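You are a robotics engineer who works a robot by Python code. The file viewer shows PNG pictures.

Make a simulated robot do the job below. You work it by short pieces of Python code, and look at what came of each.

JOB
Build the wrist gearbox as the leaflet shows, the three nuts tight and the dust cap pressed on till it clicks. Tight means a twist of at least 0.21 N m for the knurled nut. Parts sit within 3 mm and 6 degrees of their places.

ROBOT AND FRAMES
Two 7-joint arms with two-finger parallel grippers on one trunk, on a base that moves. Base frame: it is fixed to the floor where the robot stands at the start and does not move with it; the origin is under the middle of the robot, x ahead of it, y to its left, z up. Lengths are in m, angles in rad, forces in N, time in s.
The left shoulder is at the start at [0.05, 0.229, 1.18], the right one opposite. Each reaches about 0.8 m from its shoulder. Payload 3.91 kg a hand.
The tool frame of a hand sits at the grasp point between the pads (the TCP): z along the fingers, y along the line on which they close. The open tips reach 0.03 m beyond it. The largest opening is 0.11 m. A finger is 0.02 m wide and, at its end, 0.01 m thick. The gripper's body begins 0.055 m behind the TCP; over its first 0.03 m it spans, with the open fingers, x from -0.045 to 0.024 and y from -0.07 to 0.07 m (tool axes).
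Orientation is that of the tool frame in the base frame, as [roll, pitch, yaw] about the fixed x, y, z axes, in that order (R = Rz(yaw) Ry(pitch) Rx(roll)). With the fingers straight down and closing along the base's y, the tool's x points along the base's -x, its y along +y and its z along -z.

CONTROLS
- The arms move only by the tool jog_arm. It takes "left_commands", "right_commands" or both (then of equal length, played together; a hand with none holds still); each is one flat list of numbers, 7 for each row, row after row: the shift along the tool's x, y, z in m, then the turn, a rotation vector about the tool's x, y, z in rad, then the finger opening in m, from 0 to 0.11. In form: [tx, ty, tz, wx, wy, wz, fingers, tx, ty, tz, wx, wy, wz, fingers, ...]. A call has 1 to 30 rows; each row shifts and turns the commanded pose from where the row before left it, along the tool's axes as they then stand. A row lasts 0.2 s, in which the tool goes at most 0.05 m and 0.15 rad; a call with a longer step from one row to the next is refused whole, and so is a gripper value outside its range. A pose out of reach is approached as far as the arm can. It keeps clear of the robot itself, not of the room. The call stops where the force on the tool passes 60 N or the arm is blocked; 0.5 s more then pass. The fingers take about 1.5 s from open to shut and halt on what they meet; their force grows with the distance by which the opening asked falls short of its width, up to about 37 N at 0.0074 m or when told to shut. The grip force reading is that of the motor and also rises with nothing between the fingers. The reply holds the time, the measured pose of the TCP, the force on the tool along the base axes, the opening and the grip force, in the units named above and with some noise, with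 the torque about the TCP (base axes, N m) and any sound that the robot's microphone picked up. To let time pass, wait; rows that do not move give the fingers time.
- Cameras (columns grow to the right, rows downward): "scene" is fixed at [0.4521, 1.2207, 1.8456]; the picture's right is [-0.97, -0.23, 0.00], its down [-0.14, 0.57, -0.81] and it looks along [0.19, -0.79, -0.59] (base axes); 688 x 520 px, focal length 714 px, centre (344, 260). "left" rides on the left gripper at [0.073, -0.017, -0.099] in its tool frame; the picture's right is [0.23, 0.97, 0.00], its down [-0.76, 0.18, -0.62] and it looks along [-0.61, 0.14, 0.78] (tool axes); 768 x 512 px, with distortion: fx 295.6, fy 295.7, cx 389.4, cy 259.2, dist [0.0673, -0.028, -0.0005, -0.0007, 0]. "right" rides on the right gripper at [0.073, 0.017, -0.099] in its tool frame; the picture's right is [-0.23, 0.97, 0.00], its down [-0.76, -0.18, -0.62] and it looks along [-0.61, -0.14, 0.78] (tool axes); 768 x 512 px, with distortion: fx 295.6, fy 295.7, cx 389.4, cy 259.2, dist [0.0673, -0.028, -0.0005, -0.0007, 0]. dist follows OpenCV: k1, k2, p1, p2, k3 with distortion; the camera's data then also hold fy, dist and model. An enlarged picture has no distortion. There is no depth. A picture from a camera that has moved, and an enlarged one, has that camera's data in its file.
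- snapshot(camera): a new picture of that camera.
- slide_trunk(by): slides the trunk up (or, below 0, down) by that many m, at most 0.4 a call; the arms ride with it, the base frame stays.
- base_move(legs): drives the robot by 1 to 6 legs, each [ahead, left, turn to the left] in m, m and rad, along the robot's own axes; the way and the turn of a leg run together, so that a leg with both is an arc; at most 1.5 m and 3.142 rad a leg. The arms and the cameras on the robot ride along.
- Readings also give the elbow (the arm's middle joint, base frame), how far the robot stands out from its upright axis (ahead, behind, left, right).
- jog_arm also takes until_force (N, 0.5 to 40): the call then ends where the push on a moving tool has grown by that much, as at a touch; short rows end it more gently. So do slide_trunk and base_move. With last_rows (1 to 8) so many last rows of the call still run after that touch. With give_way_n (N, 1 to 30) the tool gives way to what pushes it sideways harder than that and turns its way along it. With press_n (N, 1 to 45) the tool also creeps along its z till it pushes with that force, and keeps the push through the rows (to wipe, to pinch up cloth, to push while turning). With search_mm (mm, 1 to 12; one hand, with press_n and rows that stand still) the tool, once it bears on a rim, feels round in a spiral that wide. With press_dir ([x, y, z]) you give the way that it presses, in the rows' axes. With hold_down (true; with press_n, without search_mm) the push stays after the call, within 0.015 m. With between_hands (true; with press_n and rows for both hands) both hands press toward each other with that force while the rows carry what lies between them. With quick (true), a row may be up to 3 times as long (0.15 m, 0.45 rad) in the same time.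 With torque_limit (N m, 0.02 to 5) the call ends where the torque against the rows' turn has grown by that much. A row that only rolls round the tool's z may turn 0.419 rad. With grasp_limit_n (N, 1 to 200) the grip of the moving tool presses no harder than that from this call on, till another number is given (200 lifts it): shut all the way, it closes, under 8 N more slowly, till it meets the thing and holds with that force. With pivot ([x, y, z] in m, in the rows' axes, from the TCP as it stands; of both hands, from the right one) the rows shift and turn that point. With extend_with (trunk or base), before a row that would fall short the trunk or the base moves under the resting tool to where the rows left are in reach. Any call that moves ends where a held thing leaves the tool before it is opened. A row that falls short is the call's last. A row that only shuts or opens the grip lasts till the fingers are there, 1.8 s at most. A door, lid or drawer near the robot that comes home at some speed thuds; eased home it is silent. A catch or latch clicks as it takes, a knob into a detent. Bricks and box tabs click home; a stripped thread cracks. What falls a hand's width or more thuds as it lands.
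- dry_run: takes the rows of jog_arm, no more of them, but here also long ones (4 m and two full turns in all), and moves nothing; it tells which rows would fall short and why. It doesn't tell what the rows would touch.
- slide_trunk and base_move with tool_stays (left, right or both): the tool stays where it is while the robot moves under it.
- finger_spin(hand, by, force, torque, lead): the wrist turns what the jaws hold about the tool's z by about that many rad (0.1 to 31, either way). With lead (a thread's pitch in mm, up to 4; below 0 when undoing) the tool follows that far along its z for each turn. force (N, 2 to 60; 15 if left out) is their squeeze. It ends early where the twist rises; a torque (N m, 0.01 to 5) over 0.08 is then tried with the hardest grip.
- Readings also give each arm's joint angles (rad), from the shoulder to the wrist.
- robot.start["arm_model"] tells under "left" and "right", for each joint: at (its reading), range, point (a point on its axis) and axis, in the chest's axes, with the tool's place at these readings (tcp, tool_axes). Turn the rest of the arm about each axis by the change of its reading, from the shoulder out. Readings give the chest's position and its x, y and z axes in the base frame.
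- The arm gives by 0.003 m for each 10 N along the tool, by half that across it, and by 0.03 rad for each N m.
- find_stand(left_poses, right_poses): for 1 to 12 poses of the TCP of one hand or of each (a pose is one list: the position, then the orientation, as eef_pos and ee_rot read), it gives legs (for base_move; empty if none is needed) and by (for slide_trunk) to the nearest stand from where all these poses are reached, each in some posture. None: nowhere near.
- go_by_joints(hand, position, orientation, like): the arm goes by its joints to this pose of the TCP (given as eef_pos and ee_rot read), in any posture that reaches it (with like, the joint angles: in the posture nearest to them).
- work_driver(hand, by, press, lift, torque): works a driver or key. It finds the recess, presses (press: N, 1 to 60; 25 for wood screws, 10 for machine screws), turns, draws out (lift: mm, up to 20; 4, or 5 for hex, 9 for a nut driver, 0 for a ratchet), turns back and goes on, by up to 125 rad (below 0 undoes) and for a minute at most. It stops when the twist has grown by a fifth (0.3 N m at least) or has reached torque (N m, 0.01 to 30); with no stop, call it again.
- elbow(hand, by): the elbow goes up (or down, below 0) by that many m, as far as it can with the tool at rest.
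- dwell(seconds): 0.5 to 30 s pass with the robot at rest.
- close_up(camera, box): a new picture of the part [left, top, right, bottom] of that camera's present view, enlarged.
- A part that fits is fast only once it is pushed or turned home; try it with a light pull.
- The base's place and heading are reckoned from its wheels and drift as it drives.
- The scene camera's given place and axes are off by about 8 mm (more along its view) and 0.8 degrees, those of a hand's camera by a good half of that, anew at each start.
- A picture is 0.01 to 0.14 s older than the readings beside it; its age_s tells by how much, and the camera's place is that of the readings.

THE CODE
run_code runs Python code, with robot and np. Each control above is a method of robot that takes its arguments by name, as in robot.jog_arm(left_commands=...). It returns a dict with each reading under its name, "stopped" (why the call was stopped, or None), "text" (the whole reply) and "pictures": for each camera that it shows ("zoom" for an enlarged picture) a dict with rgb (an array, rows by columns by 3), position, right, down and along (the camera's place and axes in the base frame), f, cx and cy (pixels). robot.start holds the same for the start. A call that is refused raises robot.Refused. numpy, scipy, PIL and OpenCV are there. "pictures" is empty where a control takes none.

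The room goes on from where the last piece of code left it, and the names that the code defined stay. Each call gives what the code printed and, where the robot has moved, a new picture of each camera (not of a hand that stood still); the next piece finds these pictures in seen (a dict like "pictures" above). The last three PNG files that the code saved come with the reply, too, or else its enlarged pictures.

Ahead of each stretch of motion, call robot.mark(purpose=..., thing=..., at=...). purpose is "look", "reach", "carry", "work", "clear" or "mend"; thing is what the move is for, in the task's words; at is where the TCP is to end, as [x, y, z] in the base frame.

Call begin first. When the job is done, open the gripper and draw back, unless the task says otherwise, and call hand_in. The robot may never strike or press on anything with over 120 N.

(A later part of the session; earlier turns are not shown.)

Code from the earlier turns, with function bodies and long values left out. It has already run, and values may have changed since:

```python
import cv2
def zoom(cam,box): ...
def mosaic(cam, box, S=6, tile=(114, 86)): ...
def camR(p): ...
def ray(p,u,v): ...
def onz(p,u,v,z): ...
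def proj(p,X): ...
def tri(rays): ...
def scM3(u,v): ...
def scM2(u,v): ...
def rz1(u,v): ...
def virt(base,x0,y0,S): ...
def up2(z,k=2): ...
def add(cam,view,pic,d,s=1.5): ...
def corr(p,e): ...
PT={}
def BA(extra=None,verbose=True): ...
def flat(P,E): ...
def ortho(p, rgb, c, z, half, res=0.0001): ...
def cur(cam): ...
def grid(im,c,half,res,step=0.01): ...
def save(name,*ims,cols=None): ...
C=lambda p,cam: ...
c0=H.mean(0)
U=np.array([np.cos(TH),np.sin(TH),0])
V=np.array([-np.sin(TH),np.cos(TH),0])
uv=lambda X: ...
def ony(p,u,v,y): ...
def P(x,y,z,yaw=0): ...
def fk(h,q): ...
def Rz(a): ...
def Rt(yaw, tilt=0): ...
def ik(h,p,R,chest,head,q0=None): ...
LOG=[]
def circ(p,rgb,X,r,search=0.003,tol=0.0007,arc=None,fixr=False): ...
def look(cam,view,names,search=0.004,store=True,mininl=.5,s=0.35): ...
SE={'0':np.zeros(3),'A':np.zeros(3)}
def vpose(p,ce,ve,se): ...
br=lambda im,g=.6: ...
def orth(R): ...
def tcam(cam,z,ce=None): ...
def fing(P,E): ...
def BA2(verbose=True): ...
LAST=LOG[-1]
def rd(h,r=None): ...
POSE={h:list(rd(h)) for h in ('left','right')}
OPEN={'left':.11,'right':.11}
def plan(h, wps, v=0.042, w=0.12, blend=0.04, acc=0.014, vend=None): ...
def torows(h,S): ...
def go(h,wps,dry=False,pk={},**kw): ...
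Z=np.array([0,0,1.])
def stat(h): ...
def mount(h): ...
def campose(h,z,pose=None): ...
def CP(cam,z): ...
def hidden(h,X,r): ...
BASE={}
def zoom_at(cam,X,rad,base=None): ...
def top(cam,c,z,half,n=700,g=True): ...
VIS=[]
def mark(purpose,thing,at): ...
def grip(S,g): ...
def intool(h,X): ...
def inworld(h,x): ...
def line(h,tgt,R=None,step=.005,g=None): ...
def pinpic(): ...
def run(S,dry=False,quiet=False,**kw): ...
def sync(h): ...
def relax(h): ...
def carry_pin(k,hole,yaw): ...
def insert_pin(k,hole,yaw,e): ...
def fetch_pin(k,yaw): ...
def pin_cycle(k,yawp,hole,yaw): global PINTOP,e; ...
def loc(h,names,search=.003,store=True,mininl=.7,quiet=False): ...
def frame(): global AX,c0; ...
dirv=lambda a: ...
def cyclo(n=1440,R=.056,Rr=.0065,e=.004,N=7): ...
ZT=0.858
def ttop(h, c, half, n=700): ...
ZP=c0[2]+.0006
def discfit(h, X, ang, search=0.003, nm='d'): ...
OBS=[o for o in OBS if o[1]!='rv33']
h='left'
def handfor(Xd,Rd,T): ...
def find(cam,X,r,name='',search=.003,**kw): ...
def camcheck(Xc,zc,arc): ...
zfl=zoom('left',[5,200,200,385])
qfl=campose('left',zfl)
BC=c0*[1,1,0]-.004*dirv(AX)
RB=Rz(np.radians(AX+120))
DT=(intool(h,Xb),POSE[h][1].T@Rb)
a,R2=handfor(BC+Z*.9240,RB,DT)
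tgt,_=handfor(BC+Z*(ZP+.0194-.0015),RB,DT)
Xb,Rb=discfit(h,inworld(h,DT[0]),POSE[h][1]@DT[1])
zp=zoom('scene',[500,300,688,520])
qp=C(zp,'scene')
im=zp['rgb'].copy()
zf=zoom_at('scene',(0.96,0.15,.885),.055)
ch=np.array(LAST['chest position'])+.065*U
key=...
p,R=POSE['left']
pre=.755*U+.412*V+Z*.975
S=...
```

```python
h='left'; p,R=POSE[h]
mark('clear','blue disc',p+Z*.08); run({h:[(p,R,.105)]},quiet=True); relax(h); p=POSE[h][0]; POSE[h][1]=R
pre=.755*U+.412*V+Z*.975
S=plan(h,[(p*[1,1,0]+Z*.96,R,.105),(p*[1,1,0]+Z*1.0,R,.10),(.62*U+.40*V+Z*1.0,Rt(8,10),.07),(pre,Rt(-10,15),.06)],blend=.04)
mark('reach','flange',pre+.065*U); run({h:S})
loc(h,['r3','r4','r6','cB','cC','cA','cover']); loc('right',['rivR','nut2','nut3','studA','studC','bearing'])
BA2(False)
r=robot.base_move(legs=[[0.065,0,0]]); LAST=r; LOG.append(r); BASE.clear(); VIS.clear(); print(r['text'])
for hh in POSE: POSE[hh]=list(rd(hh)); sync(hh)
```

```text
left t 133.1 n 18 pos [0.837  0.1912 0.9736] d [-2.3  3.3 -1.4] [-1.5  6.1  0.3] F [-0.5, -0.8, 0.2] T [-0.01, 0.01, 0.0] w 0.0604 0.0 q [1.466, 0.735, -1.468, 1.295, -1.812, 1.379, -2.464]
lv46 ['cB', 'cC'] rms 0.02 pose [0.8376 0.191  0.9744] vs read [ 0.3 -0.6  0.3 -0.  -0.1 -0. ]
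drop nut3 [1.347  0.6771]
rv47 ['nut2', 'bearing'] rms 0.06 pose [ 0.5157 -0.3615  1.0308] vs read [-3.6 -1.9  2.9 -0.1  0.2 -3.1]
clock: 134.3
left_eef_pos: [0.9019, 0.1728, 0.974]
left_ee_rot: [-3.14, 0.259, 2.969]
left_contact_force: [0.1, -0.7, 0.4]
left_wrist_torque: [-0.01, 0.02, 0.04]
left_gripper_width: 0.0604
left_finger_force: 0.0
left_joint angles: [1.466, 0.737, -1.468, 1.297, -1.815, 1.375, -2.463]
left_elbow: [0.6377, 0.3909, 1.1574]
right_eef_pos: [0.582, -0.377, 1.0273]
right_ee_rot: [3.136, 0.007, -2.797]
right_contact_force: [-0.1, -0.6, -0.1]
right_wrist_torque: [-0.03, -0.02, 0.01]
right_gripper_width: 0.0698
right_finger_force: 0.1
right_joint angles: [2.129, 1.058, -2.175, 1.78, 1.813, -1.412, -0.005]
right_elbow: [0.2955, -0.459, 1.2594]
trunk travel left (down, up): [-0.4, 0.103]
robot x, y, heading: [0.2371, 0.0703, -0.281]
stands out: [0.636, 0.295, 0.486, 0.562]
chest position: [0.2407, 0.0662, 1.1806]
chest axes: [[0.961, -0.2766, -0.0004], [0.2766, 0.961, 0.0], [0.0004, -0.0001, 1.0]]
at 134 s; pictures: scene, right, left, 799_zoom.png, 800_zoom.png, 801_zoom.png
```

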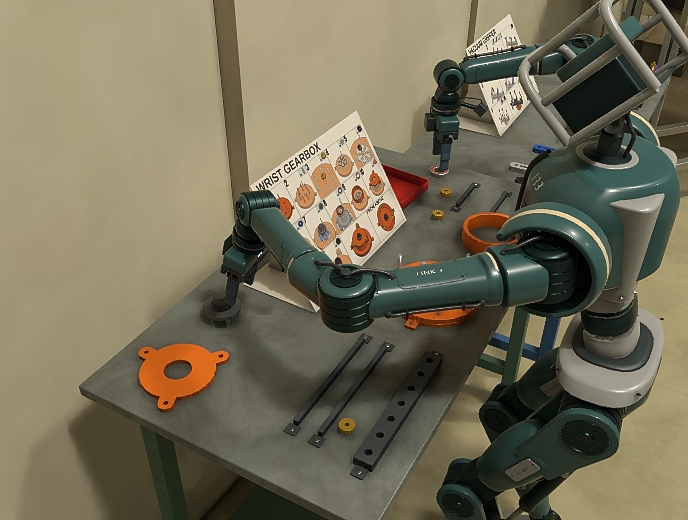

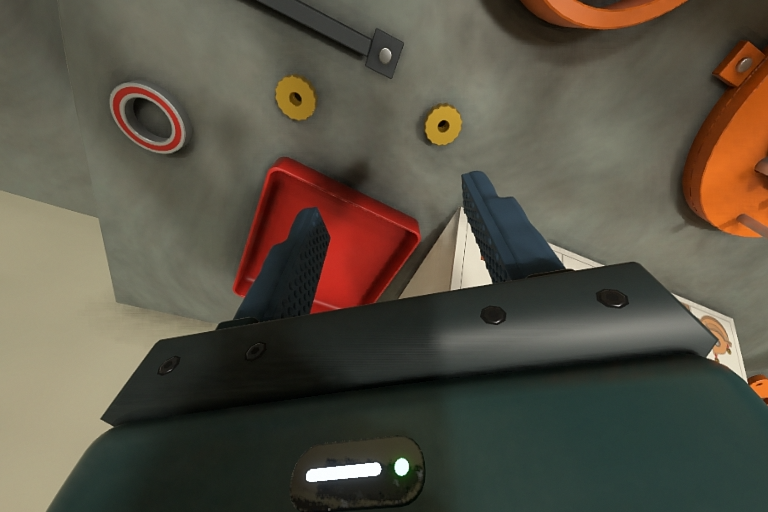

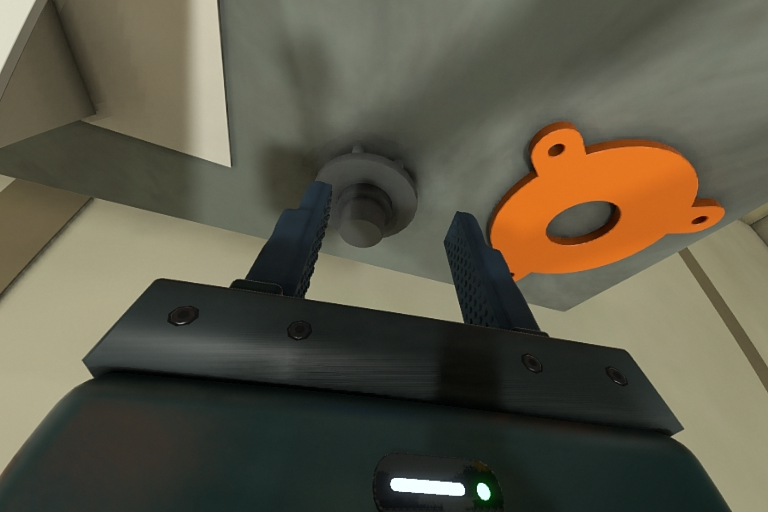

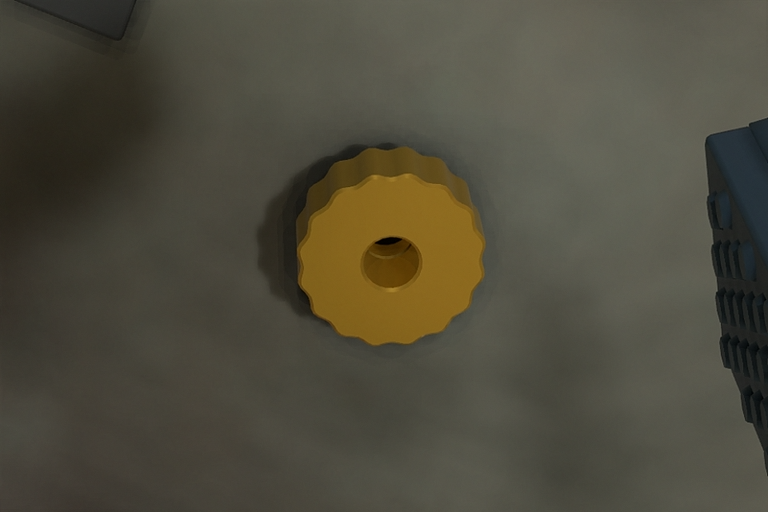

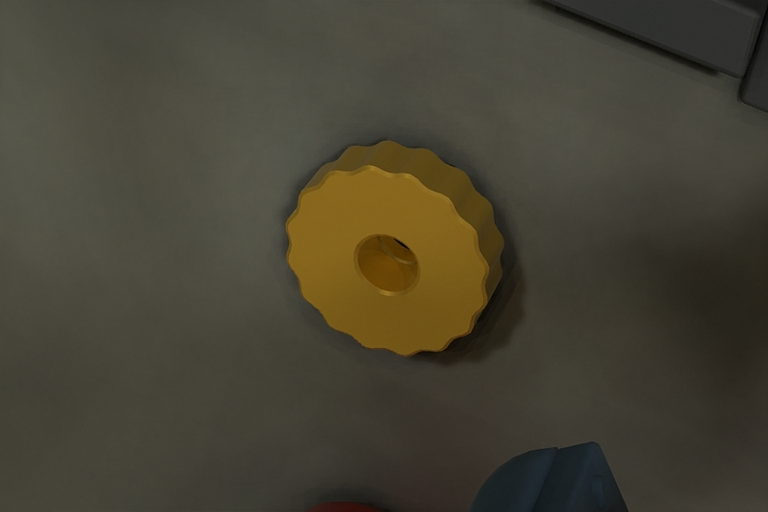

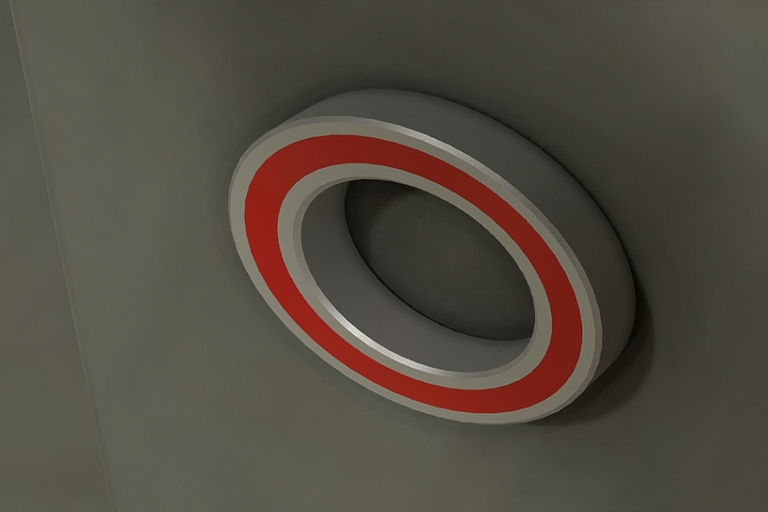

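```python
STAND='B'; SE['B']=np.zeros(3)
OBS=[o for o in OBS if o[1]!='rv47']
loc('left',['cB','cC','cA','cover']); sync('left')
loc('right',['rivR','nut2','nut3']); sync('right')
VIS.clear()
for zz in (.870,.872,.874):
    f=find('right',[.597,-.568,zz],.0234,'brg',search=.006); g=find('scene',[.597,-.568,zz],.0234,'brg',search=.006); print(zz,f['X'],f['r'],f['inl'],g['X'],g['r'])
for zz in (.884,.886,.888):
    f=find('left',[.9605,.152,zz],.0395,'pl',search=.004,tol=.001,arc=(-20,200)); print('plate',zz,f['X'],f['r'],f['inl'])
save('b.png',*[br(v,.6) for v in VIS],cols=6)
st=lambda im:(np.clip((im.astype(float)-np.percentile(im,1))/(np.percentile(im,99)-np.percentile(im,1)),0,1)*255).astype(np.uint8)
save('a.png',st(top('left',(.9605,.152),.8595,.05,800)),st(top('left',(.9605,.152),.886,.05,800)))
save('c.png',st(zoom('left',[300,130,435,255])['rgb']))
```

```text
lv48 ['cB', 'cC', 'cover'] rms 0.08 pose [0.9017 0.1729 0.9748] vs read [-0.3  0.3  0.3  0.1  0.1 -0.5]
rv49 ['rivR', 'nut2', 'nut3'] rms 0.14 pose [ 0.5809 -0.379   1.0282] vs read [-1.3 -1.6  1.2  1.3  0.5 -0.5]
0.87 [ 0.5959 -0.5692  0.87  ] 0.023502100935306566 1.0 [ 0.596  -0.5706  0.87  ] 0.023317604501290005
0.872 [ 0.5953 -0.5678  0.872 ] 0.02331441429250536 1.0 [ 0.5957 -0.567   0.872 ] 0.023260660224310902
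0.874 [ 0.5946 -0.5664  0.874 ] 0.023144347872542558 1.0 [ 0.5954 -0.5632  0.874 ] 0.02321597386175271
plate 0.884 [0.9613 0.1501 0.884 ] 0.04009346969850874 0.5285714285714286
plate 0.886 [0.9594 0.1503 0.886 ] 0.039577347532942515 0.6142857142857143
plate 0.888 [0.9575 0.1507 0.888 ] 0.03904163217689013 0.5571428571428572
at 134 s; pictures: b.png, a.png, c.png
```

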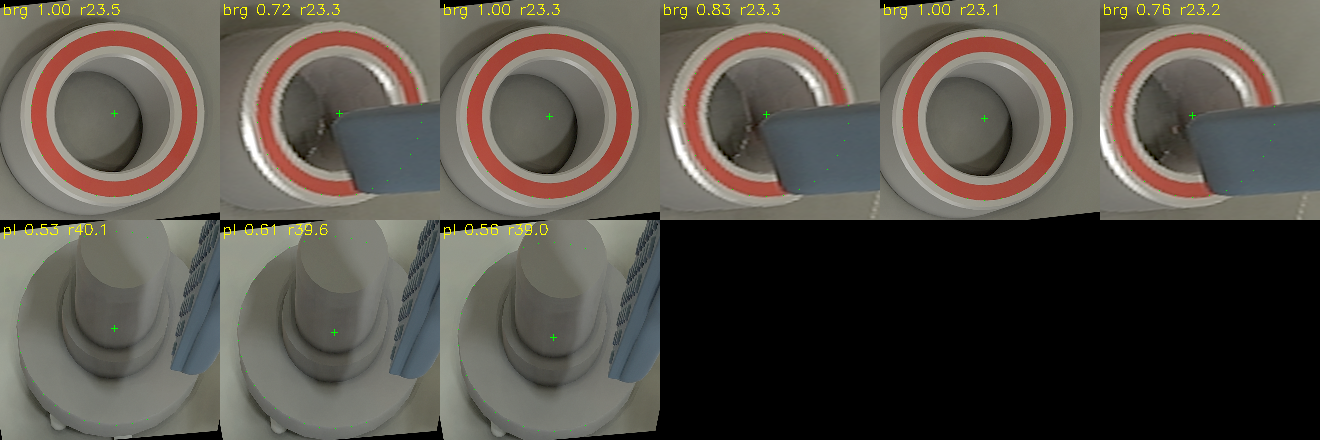

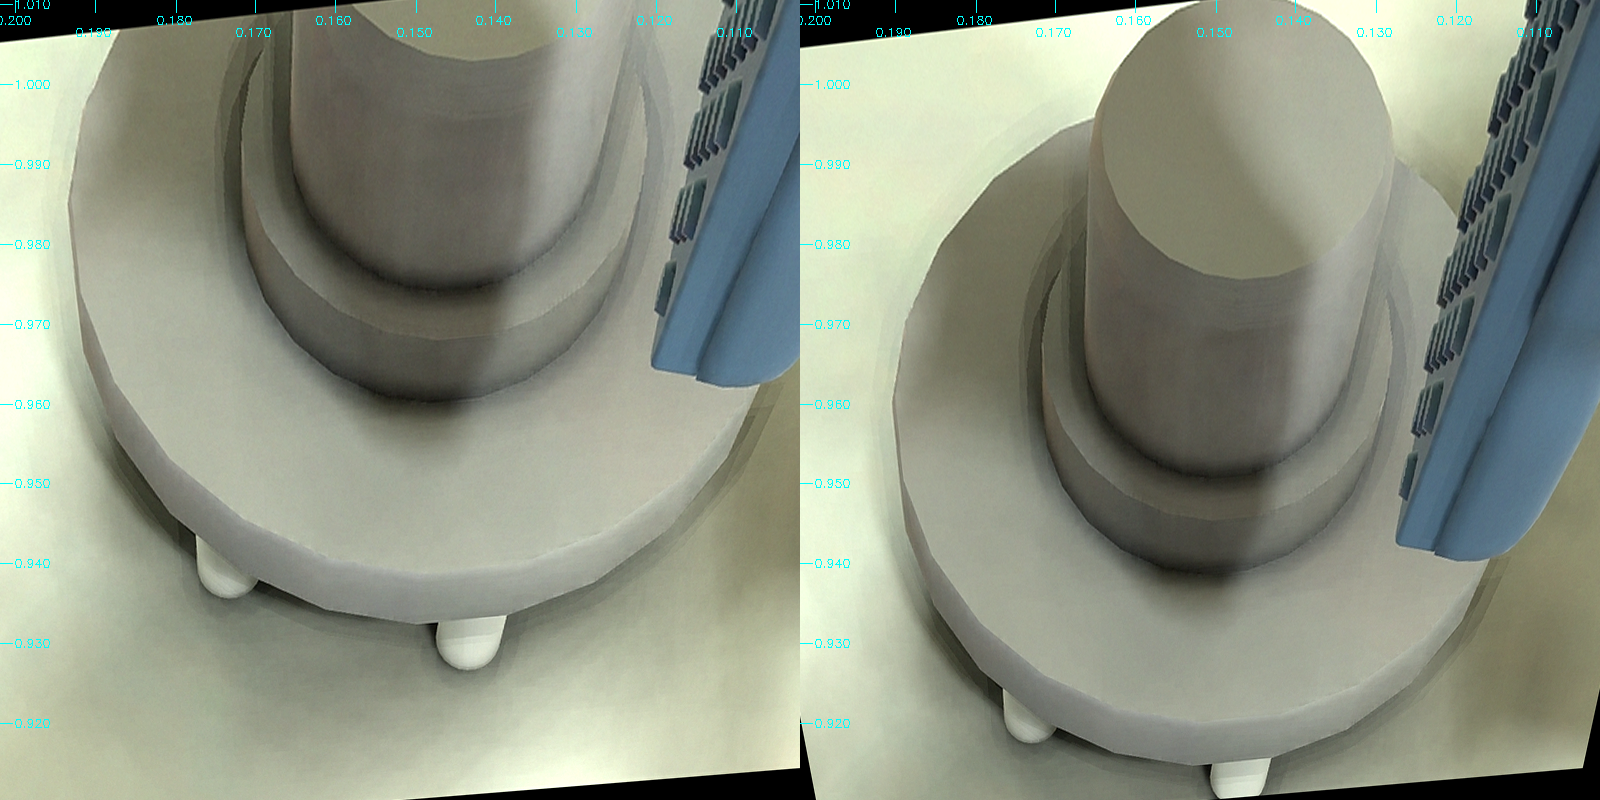

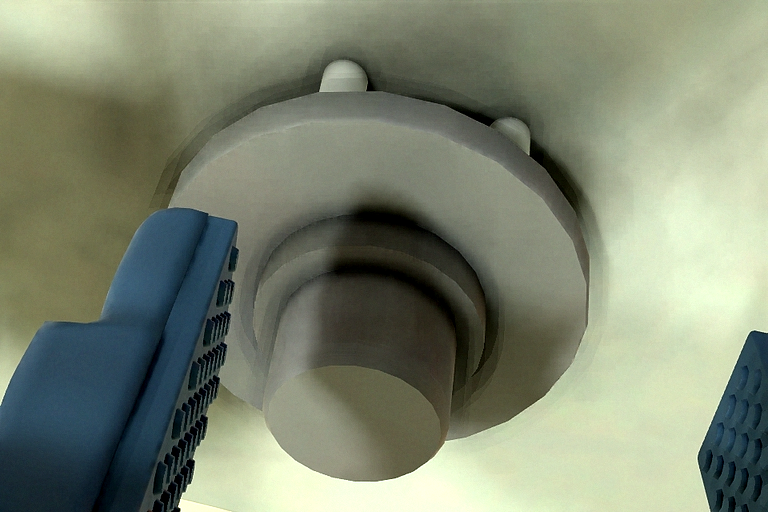

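```python
VIS.clear()
f=find('left',[.960,.151,.918],.0146,'top',search=.004,tol=.001); g=find('scene',[.960,.151,.918],.0146,'top',search=.005,tol=.001)
X,e_=tri([ray(CP('left',f['z']),*f['uv']),ray(CP('scene',g['z']),*g['uv'])]); print(X,e_,f['r'],g['r'],f['inl'],g['inl'])
f=find('left',X,.0146,'top',search=.001); print(f['X'],f['r']); FT=f['X'].copy(); RT=f['r']
for nm,r,zs,arc in (('plate top',.0395,(.885,.886,.887),(20,100)),('plate bot',.0395,(.878,.879,.88),(120,230)),('collar top',.0195,(.893,.894,.895),(100,250))):
    for zz in zs:
        f=find('left',[*FT[:2],zz],r,nm,search=.0015,arc=arc,fixr=True); print(nm,zz,(f['X']-FT)[:2]*1e3,f['inl'])
for a in (134,194):
    for zz in (.860,.861):
        f=find('left',FT*[1,1,0]+.031*dirv(a)+Z*zz,.0039,'pin',search=.002,arc=(172-80,172+80),fixr=True); d=f['X']-FT; print(a,zz,np.hypot(*d[:2]),np.degrees(np.arctan2(d[1],d[0]))%60,f['inl'])
save('b.png',*[br(v,.6) for v in VIS],cols=6)
```

```text
[0.9604 0.1507 0.9152] [9.777202531274279e-05, 9.77720253124325e-05] 0.014419213174681521 0.014716179445108777 0.8555555555555555 0.6666666666666666
[0.9602 0.1507 0.9152] 0.014711787262462975
plate top 0.885 [-0.2307  0.2308] 0.7
plate top 0.886 [-1.1725  0.1424] 0.7714285714285715
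plate top 0.887 [-2.3285  0.0568] 0.8428571428571429
plate bot 0.878 [-0.3187  0.0842] 0.7285714285714285
plate bot 0.879 [-0.9403  0.186 ] 0.8285714285714286
plate bot 0.88 [-1.6254  0.1853] 0.7
collar top 0.893 [ 2.0077 -1.6803] 0.2571428571428571
collar top 0.894 [ 1.9482 -0.7711] 0.3142857142857143
collar top 0.895 [ 1.5658 -0.4424] 0.38571428571428573
134 0.86 0.030863446626972917 12.807350839399675 0.9714285714285714
134 0.861 0.03128196504430912 13.71117976475648 1.0
194 0.86 0.030734977953552824 13.391290727446489 1.0
194 0.861 0.031344251616232346 12.787220896259015 1.0
at 134 s; pictures: b.png
```

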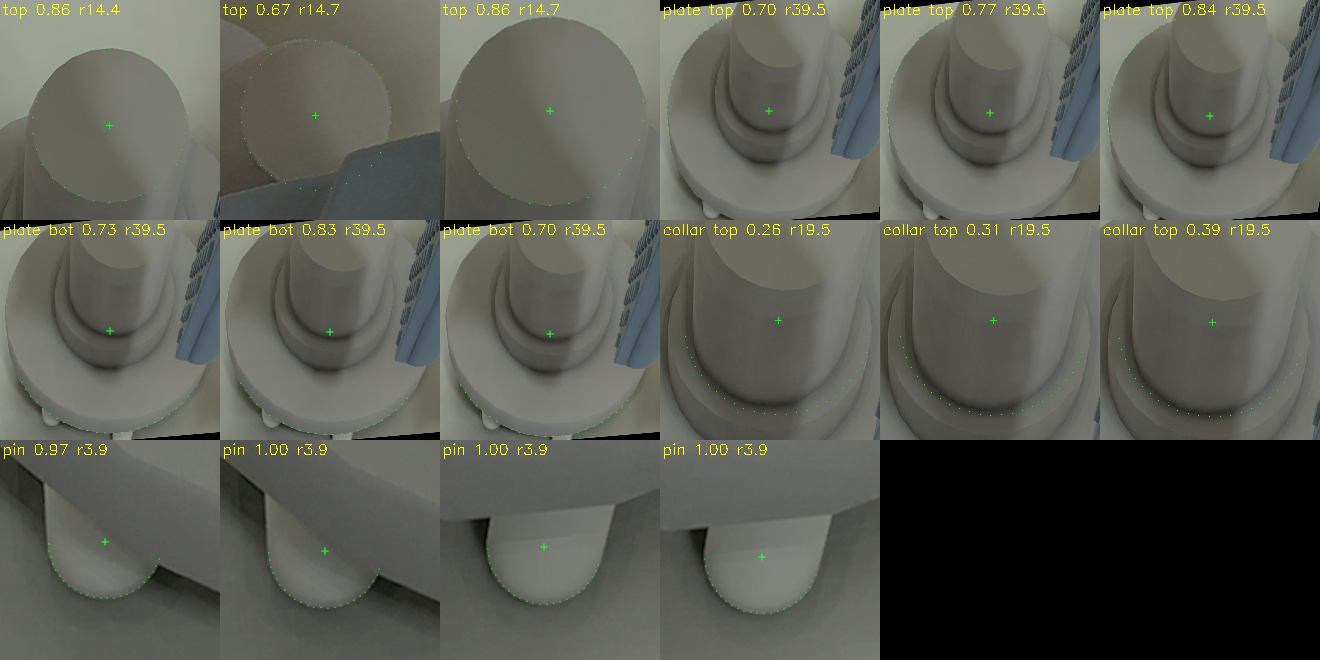

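```python
FA=13.15; R2=Rt(-10,15); ft=FT*[1,1,0]+Z*.9063-.0227*R2[:,2]
SL=grip(plan('left',[(ft+Z*.04-.008*dirv(-10),R2,.054),(ft,R2,.05)],blend=.025,acc=.009,vend=.006),0.)
PT['bearing']=np.array([.5955,-.568,.8715]); bt=PT['bearing']*[1,1,0]+Z*.8935
SR=grip(plan('right',[(bt+Z*.075,Rt(15),.07),(bt,Rt(15),.068)],blend=.05,vend=.007),0.)
n=max(len(SL),len(SR)); pad=lambda h,S,n:[(POSE[h][0],POSE[h][1],OPEN[h])]*(n-len(S))+S
SL,SR=pad('left',SL,n),pad('right',SR,n)
run({'left':SL,'right':SR},dry=True)
mark('reach','flange (left), bearing (right)',ft); run({'left':SL,'right':SR})
loc('left',['cB','cC','cA','cover']); sync('left'); loc('right',['nut3','nut2']); sync('right')
f=find('left',FT,RT,'top',search=.003); print('flange top',(f['X']-FT)*1e3,f['r'],f['inl'],intool('left',f['X'])*1e3)
g=find('right',PT['bearing'],.0234,'brg',search=.004); print('bearing',g['X'],g['r'],g['inl'],intool('right',g['X'])*1e3)
save('a.png',st(zoom('left',[290,100,500,280])['rgb']),zoom('right',[290,120,500,280])['rgb']); save('b.png',*[br(v,.6) for v in VIS])
```

```text
12 every row is in reach
left t 138.0 n 12 pos [0.9553 0.1522 0.9287] d [0.8 0.5 0.5] [-1.4  1.1  0.5] F [0.5, -0.5, -0.2] T [0.01, 0.0, -0.02] w 0.031 37.0 q [1.408, 0.508, -1.475, 0.869, -1.812, 1.258, -2.653]
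right t 138.0 n 12 pos [ 0.5976 -0.5672  0.8926] d [ 2.1  0.8 -0.9] [ 1.6 -3.7  4.8] F [-0.1, 0.8, -0.3] T [-0.01, 0.02, 0.0] w 0.0509 37.5 q [1.648, 0.979, -2.112, 0.998, 1.883, -1.196, -0.597]
lv50 ['cC', 'cA', 'cover'] rms 0.06 pose [0.9548 0.1523 0.9291] vs read [-0.1  0.2 -0.2 -0.2  0.4 -0.8]
rv51 ['nut3'] rms 0.01 pose [ 0.5975 -0.5677  0.8918] vs read [-0.2 -0.3 -0.3 -0.1 -0.   0. ]
flange top [0.3676 0.5249 0.    ] 0.014762494731012737 0.8888888888888888 [-2.0639  0.0011 14.9484]
bearing [ 0.5956 -0.5682  0.8715] 0.023182504063496853 1.0 [ 1.9526  0.0692 20.3287]
at 138 s; pictures: scene, right, left, a.png, b.png
```

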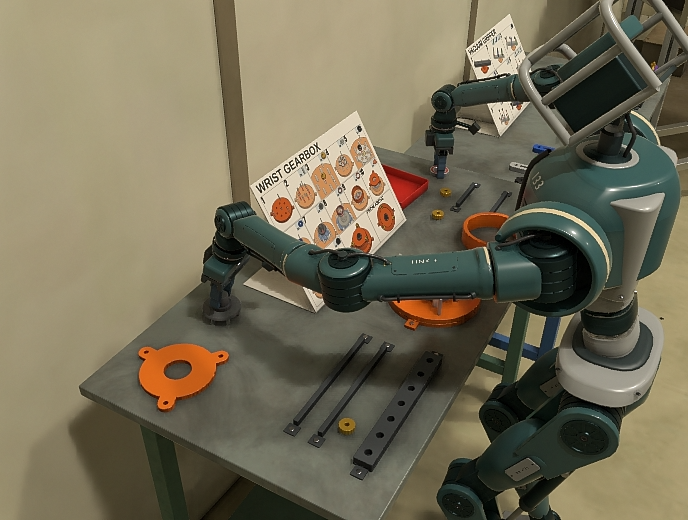

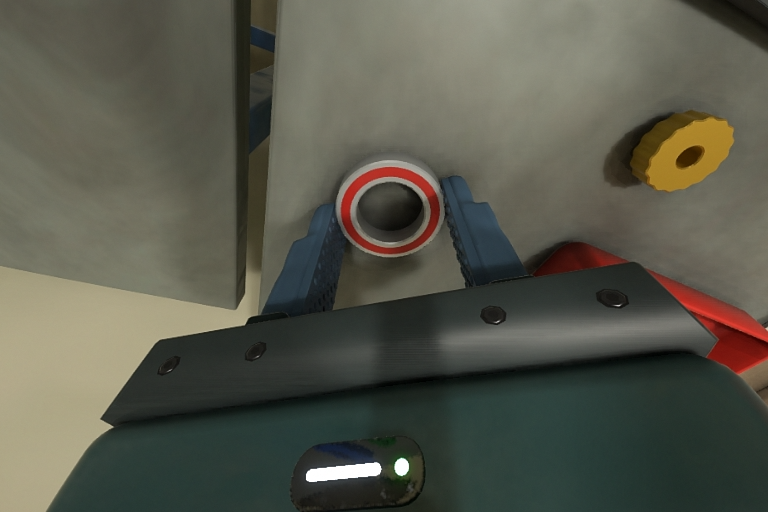

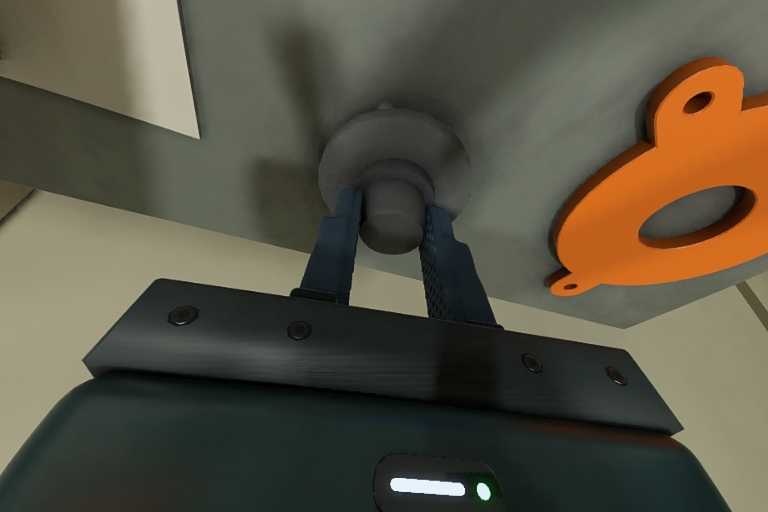

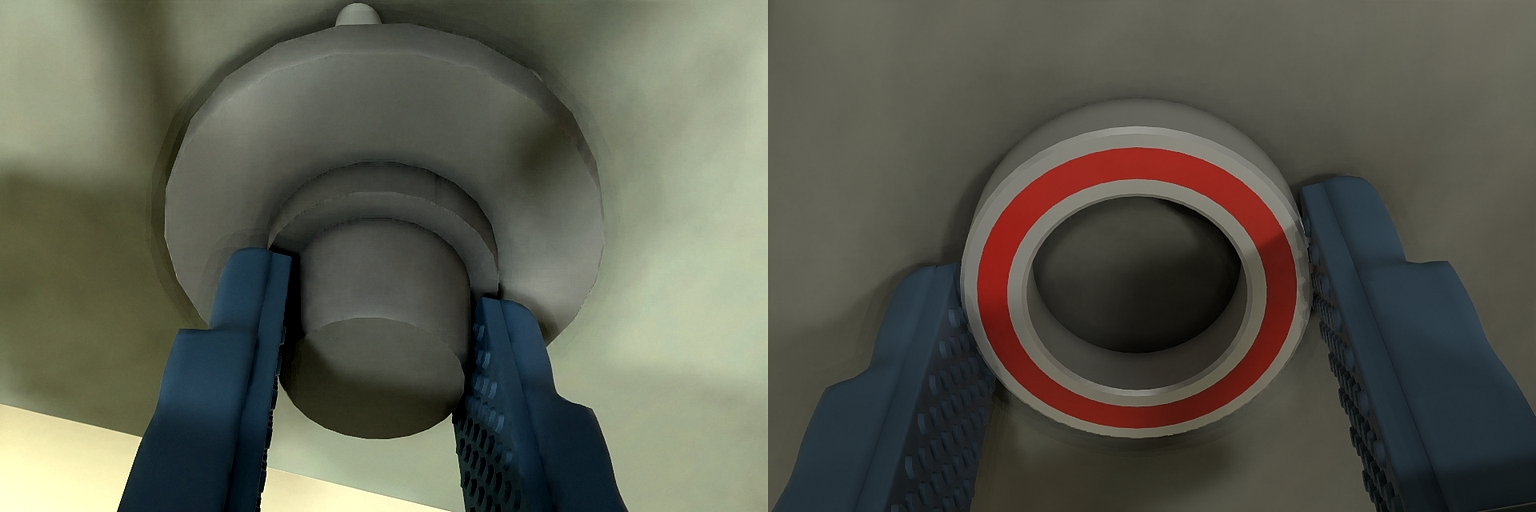

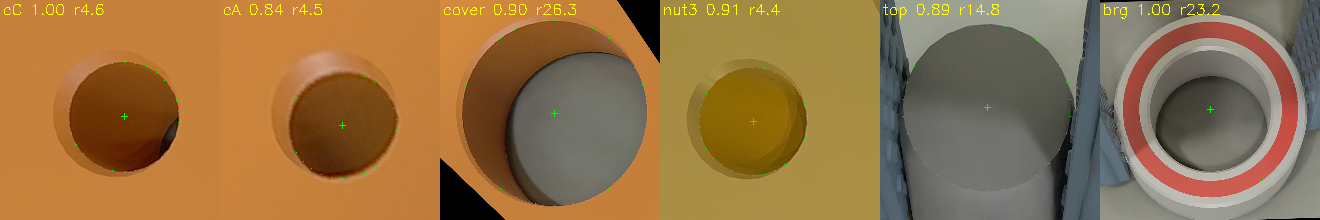

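```python
h='left'; BRG=intool('right',g['X']); O=f['X']*[1,1,0]+Z*ZT
def flmeas(O,R):
    yaw=np.degrees(np.arctan2(-POSE[h][1][1,0],-POSE[h][1][0,0])); out={}
    out['top']=find(h,O+R@[0,0,.0572],RT,'top',search=.002)
    out['plate']=find(h,O+R@[0,0,.0195],.0395,'pl',search=.0015,arc=(yaw+180-60,yaw+180+60),fixr=True)
    out['pin']=find(h,O+R@(.031*dirv(180)+Z*.0025),.0039,'pin',search=.002,arc=(yaw+180-65,yaw+180+65),fixr=True)
    for k,f in out.items(): print(k,np.round(R.T@(f['X']-O)*1e3,2),f['inl'],'tool',np.round(intool(h,f['X'])*1e3,2))
    return out
VIS.clear(); RF=Rz(np.radians(FA)); m0=flmeas(O,RF); save('b.png',*[br(v,.6) for v in VIS])
d=m0['pin']['X']-O; FA2=np.degrees(np.arctan2(d[1],d[0]))+180; print(FA2)
RF=Rz(np.radians(FA2)); FTL=(intool(h,O),POSE[h][1].T@RF)
RFT=Rz(np.radians(AX+60)); hv,R2=handfor(c0*[1,1,0]+Z*(ZP+.020+.005),RFT,FTL); p,R=POSE[h]; zt=p[2]+(.958-ZT)
S=plan(h,[(p*[1,1,0]+Z*.985-.01*U,R,None),(.64*U+.40*V+Z*zt,Rz(np.radians(-20))@R,None),(hv*[1,1,0]+Z*zt,R2,None),(hv,R2,None)],blend=.05,v=.038,acc=.011,vend=.008)
run({h:S},dry=True); print(hv,zt)
```

```text
top [-0.03  0.02 57.2 ] 0.8888888888888888 tool [-2.03  0.01 14.95]
plate [-0.33  0.22 19.5 ] 0.6428571428571429 tool [ 8.04  0.15 51.28]
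pin [-31.31   0.1    2.5 ] 1.0 tool [ 39.9  -12.12  60.4 ]
12.959706388263754
20 every row is in reach
[ 0.537  -0.0112  0.9764] 1.0291212451343865
at 138 s; pictures: scene, b.png
```

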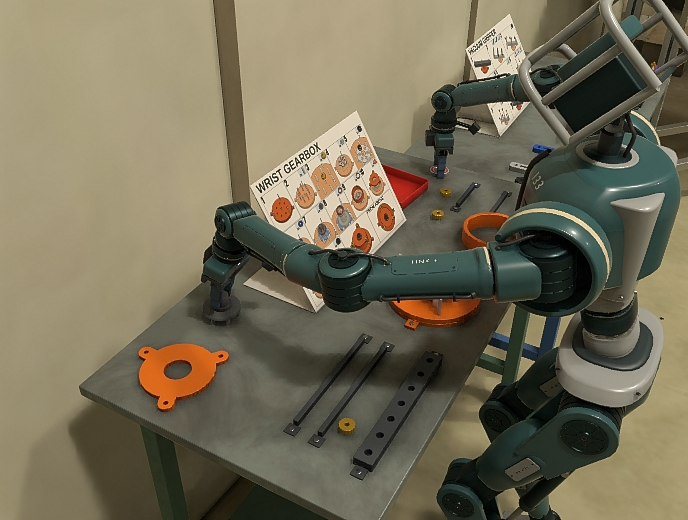

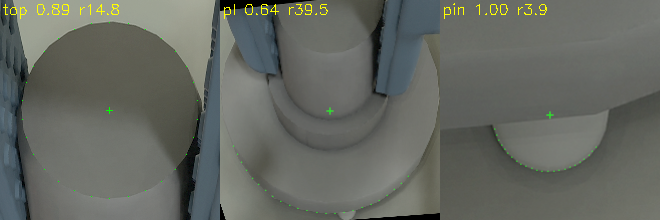

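```python
mark('carry','flange',hv); run({h:S})
loc(h,['studA','studB','studC','rivL','rivR','r5','r6']+['q'+k for k in 'abcdefg']); sync(h)
O=inworld(h,FTL[0]); Rf=POSE[h][1]@FTL[1]; m1=flmeas(O,Rf); print('off',(O-c0)*1e3,'ang',np.degrees(np.arctan2(Rf[1,0],Rf[0,0])),'tilt',np.degrees(Rf[:2,2]))
save('b.png',*[br(v,.6) for v in VIS],cols=6); save('a.png',br(zoom('left',[270,40,540,260])['rgb'],.7))
```

```text
left t 142.4 n 20 pos [ 0.5377 -0.0124  0.9753] d [ 0.7 -1.2 -1.1] [ 8.3 -4.9  3.9] F [-0.5, 0.2, -6.2] T [0.04, 0.0, 0.02] w 0.031 37.2 q [1.463, 0.422, -1.55, 2.271, -1.868, 1.466, -2.211]
lv52 ['studC', 'rivR', 'qd'] rms 0.07 pose [ 0.5371 -0.013   0.9754] vs read [-0.2  0.3 -0.2 -0.  -0.2 -0.2]
top [ 0.04  0.01 57.2 ] 0.8888888888888888 tool [-2.1   0.02 14.97]
plate [-0.28  0.11 19.5 ] 0.5857142857142857 tool [ 7.95  0.07 51.31]
pin [-31.29  -0.01   2.5 ] 1.0 tool [ 39.88 -12.13  60.4 ]
off [ 0.5162 -1.2923 24.6158] ang -45.854575330958866 tilt [-0.2587 -0.4453]
at 142 s; pictures: scene, left, b.png, a.png
```

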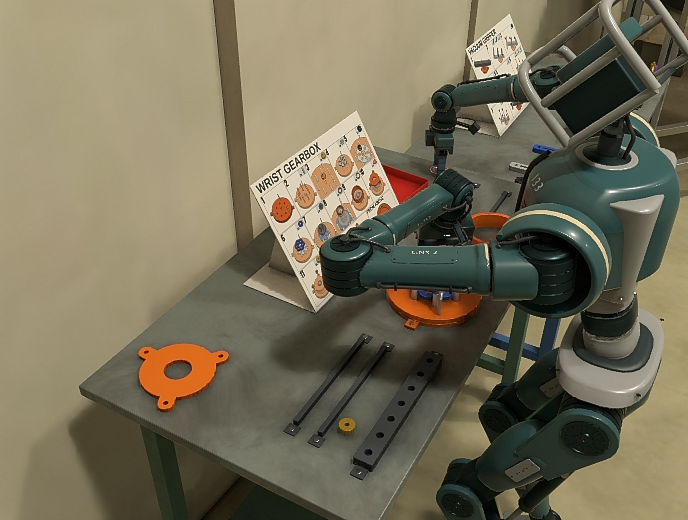

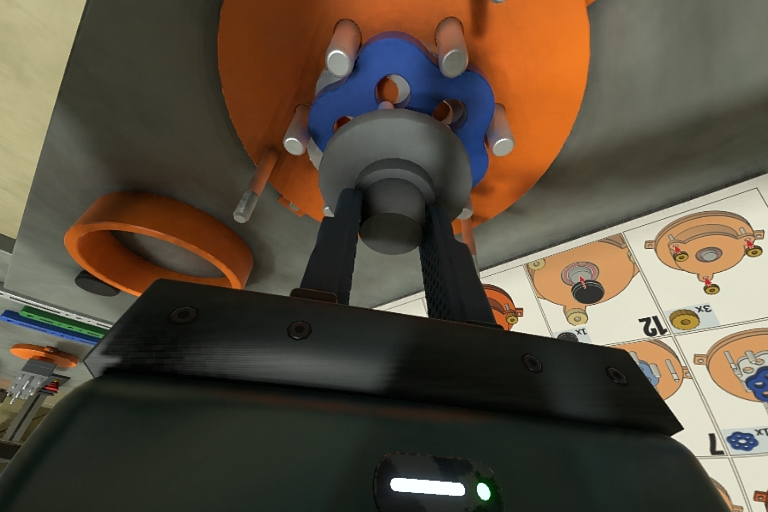

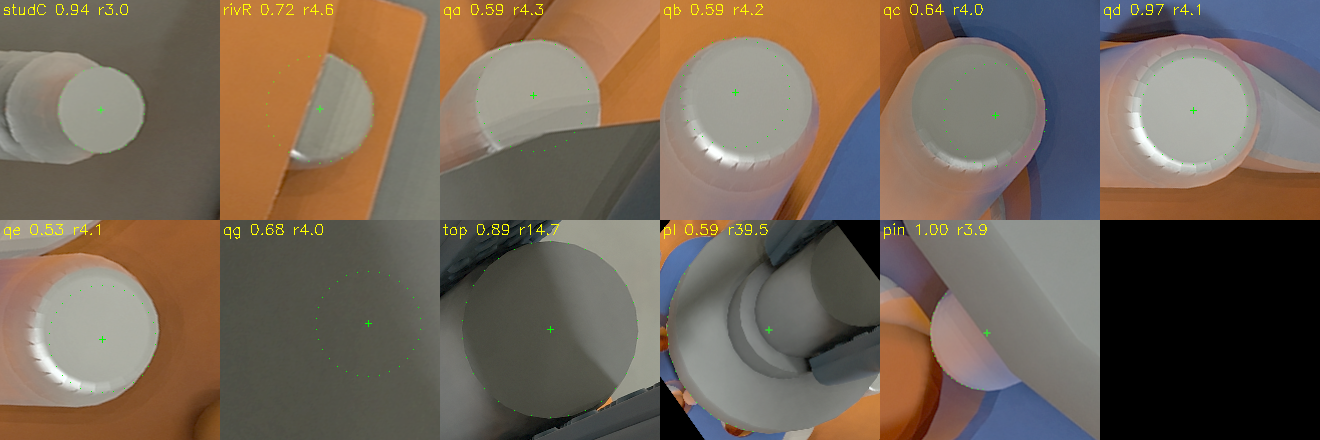

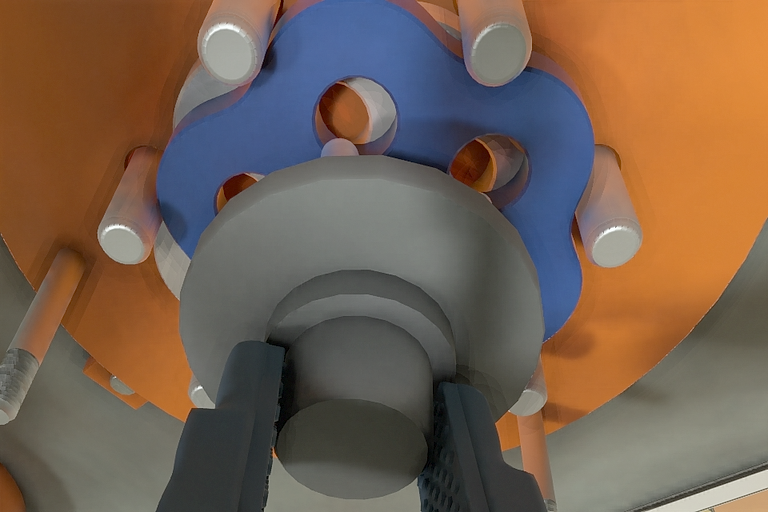

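```python
for a in (134,74):
    X=BC+.031*dirv(a)+Z*(ZP+.0195); f=find(h,X,.0085,'bh',search=.002,arc=(10,190) if a==134 else (0,150)); print(a,(f['X']-X)*1e3,f['r'],f['inl'])
    if a==134: dd=(f['X']-X)
if np.linalg.norm(dd)<.0008:
    cc=c0*[1,1,0]+dd*.5
    a,R2=handfor(cc+Z*(ZP+.0225),RFT,FTL); tgt,_=handfor(cc+Z*(ZP-.002),RFT,FTL)
    S=[(a,R2,0.),(a-Z*.001,R2,0.)]+[(a+(tgt-a)*t,R2,0.) for t in np.linspace(0,1,8)[1:]]
    mark('carry','flange',tgt); run({h:S},until_force=11)
    loc(h,['studA','studB','studC','rivL','rivR','r5','r6']+['q'+k for k in 'abcdefg'])
    O=inworld(h,FTL[0]); print('tips vs plate',(O-c0*[1,1,0]-Z*ZP)*1e3)
    f=find(h,inworld(h,FTL[0]+FTL[1]@[0,0,.0572]),RT,'top',search=.002); print(intool(h,f['X'])*1e3,f['r'])
save('a.png',br(zoom('left',[270,40,540,260])['rgb'],.7))
```

```text
134 [-0.5223 -0.0582  0.    ] 0.008581131268594373 0.9428571428571428
74 [-0.6726 -0.2185  0.    ] 0.008909460957125645 0.9285714285714286
left t 144.7 n 9 pos [ 0.5364 -0.0103  0.9525] d [-0.3  0.9  3.1] [-2.3 -2.5  3.3] F [-0.2, 1.3, 4.7] T [-0.01, 0.15, -0.1] w 0.031 37.2 q [1.415, 0.438, -1.597, 2.272, -1.946, 1.429, -2.217]
drop qg [0.144  0.6997]
lv53 ['studB', 'studC', 'rivR', 'qd'] rms 0.12 pose [ 0.5366 -0.0103  0.9528] vs read [ 0.2  0.2 -0.3  0.3 -0.1 -0.3]
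tips vs plate [-0.1818  0.6893  1.3722]
[-2.138   0.0075 14.9803] 0.01480066453811474
at 145 s; pictures: scene, left, a.png
```

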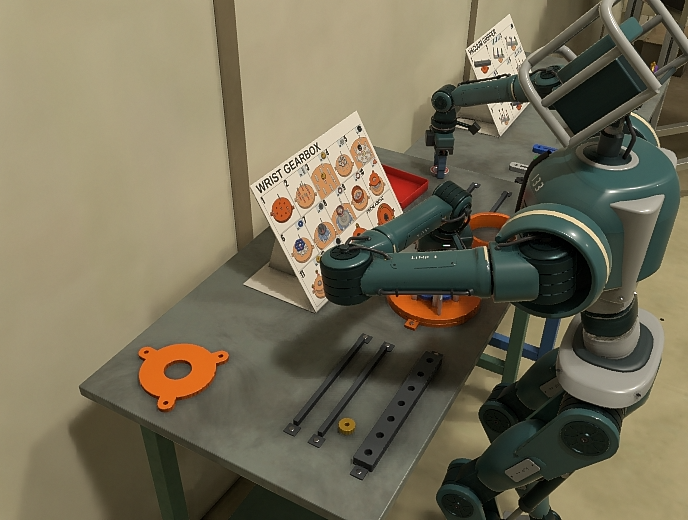

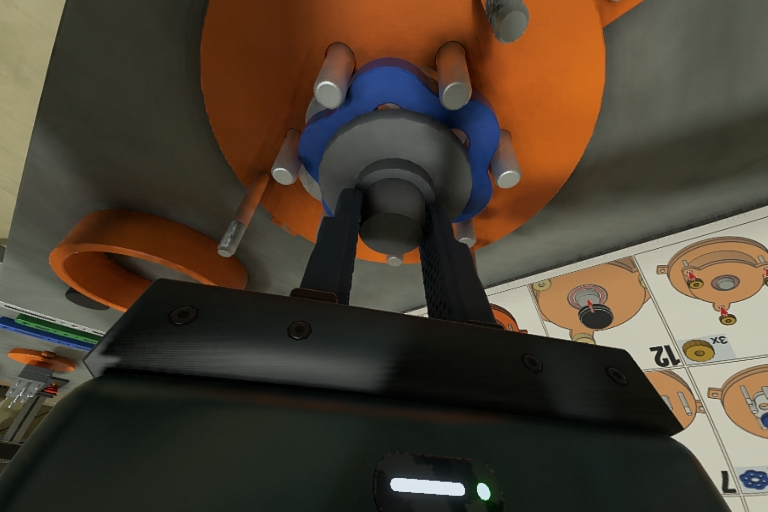

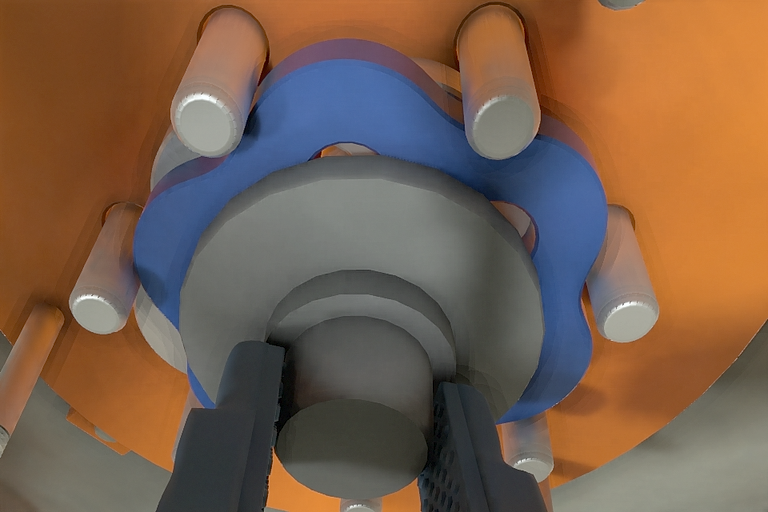

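```python
g=find('right',inworld('right',BRG+[-.0004,0,.0007]),.0233,'brg',search=.002); BRG=intool('right',g['X']); print(BRG*1e3,g['r'])
h='left'; p,R=POSE[h]
mark('clear','flange',p+Z*.06); run({h:[(p,R,.046)]},quiet=True); relax(h); p=POSE[h][0]; POSE[h][1]=R
CC=np.mean([PT[n] for n in ('cA','cB','cC')],0); d=CC-PT['cC']; YC=np.degrees(np.arctan2(d[1],d[0])); print(CC,YC)
ch_=CC*[1,1,0]-.083*dirv(YC)+Z*.925
SL=plan(h,[(p+Z*.065,R,.05),(.64*U+.42*V+Z*1.02,Rt(-10,5),.05),(ch_*[1,1,0]+Z*.99,Rt(YC),.046),(ch_,Rt(YC),.046)],blend=.04,vend=.009)
p,R=POSE['right']; R2=Rt(35); ZS=ZP+.0586; hv=c0*[1,1,0]+Z*(ZS+.007+.0135)-R2@BRG
SR=plan('right',[(p*[1,1,0]+Z*1.0,R,None),(np.array([.545,-.33,1.005]),Rt(25),None),(hv*[1,1,0]+Z*1.005,R2,None),(hv,R2,None)],blend=.05,vend=.008)
print(len(SL),len(SR)); run({'left':SL,'right':SR},dry=True)
mark('carry','bearing',hv); run({'left':SL,'right':SR})
h='right'; loc(h,['studA','studB','studC','rivL','rivR','r5','r6']+['q'+k for k in 'abcdefg']); sync(h)
g=find(h,inworld(h,BRG),.0233,'brg',search=.002); print(intool(h,g['X'])*1e3,g['r'],(g['X']-c0)*1e3)
f=find(h,[*c0[:2],ZP+.0282],.0395,'plate',search=.002,arc=(215-70,215+70),fixr=True); print('flange plate',(f['X']-c0)*1e3,f['inl'])
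save('b.png',*VIS,cols=6); save('a.png',br(zoom('right',[270,80,520,280])['rgb'],.8))
```

```text
[ 1.5562 -0.0235 21.0288] 0.02334079935856235
[0.9807 0.3313 0.8685] 39.335724583046776
22 20
22 every row is in reach
left t 150.5 n 22 pos [0.9169 0.2791 0.9212] d [ 0.4  0.4 -3.8] [ 0.5  8.2 -3. ] F [-0.4, -0.2, 0.2] T [-0.01, -0.02, 0.01] w 0.0465 0.0 q [1.396, 0.712, -1.452, 0.866, -1.67, 1.496, -2.03]
right t 150.5 n 22 pos [ 0.5427 -0.0132  0.9803] d [ 2.4  2.5 -0.1] [-0.5  7.  -7.3] F [-0.2, -0.2, -0.9] T [-0.02, 0.02, -0.01] w 0.0509 37.0 q [1.906, 0.206, -1.894, 2.04, 1.772, -1.208, 0.857]
rv54 ['studB', 'rivR', 'qd', 'qe', 'qf'] rms 0.16 pose [ 0.5421 -0.0142  0.981 ] vs read [-0.9 -0.1  1.  -0.8 -0.3  1.6]
[ 1.5475 -0.0093 21.0288] 0.023275065186736613 [ 1.6371  1.5101 80.3337]
flange plate [-0.0335  0.5943 28.8   ] 0.7428571428571429
at 151 s; pictures: scene, right, left, b.png, a.png
```

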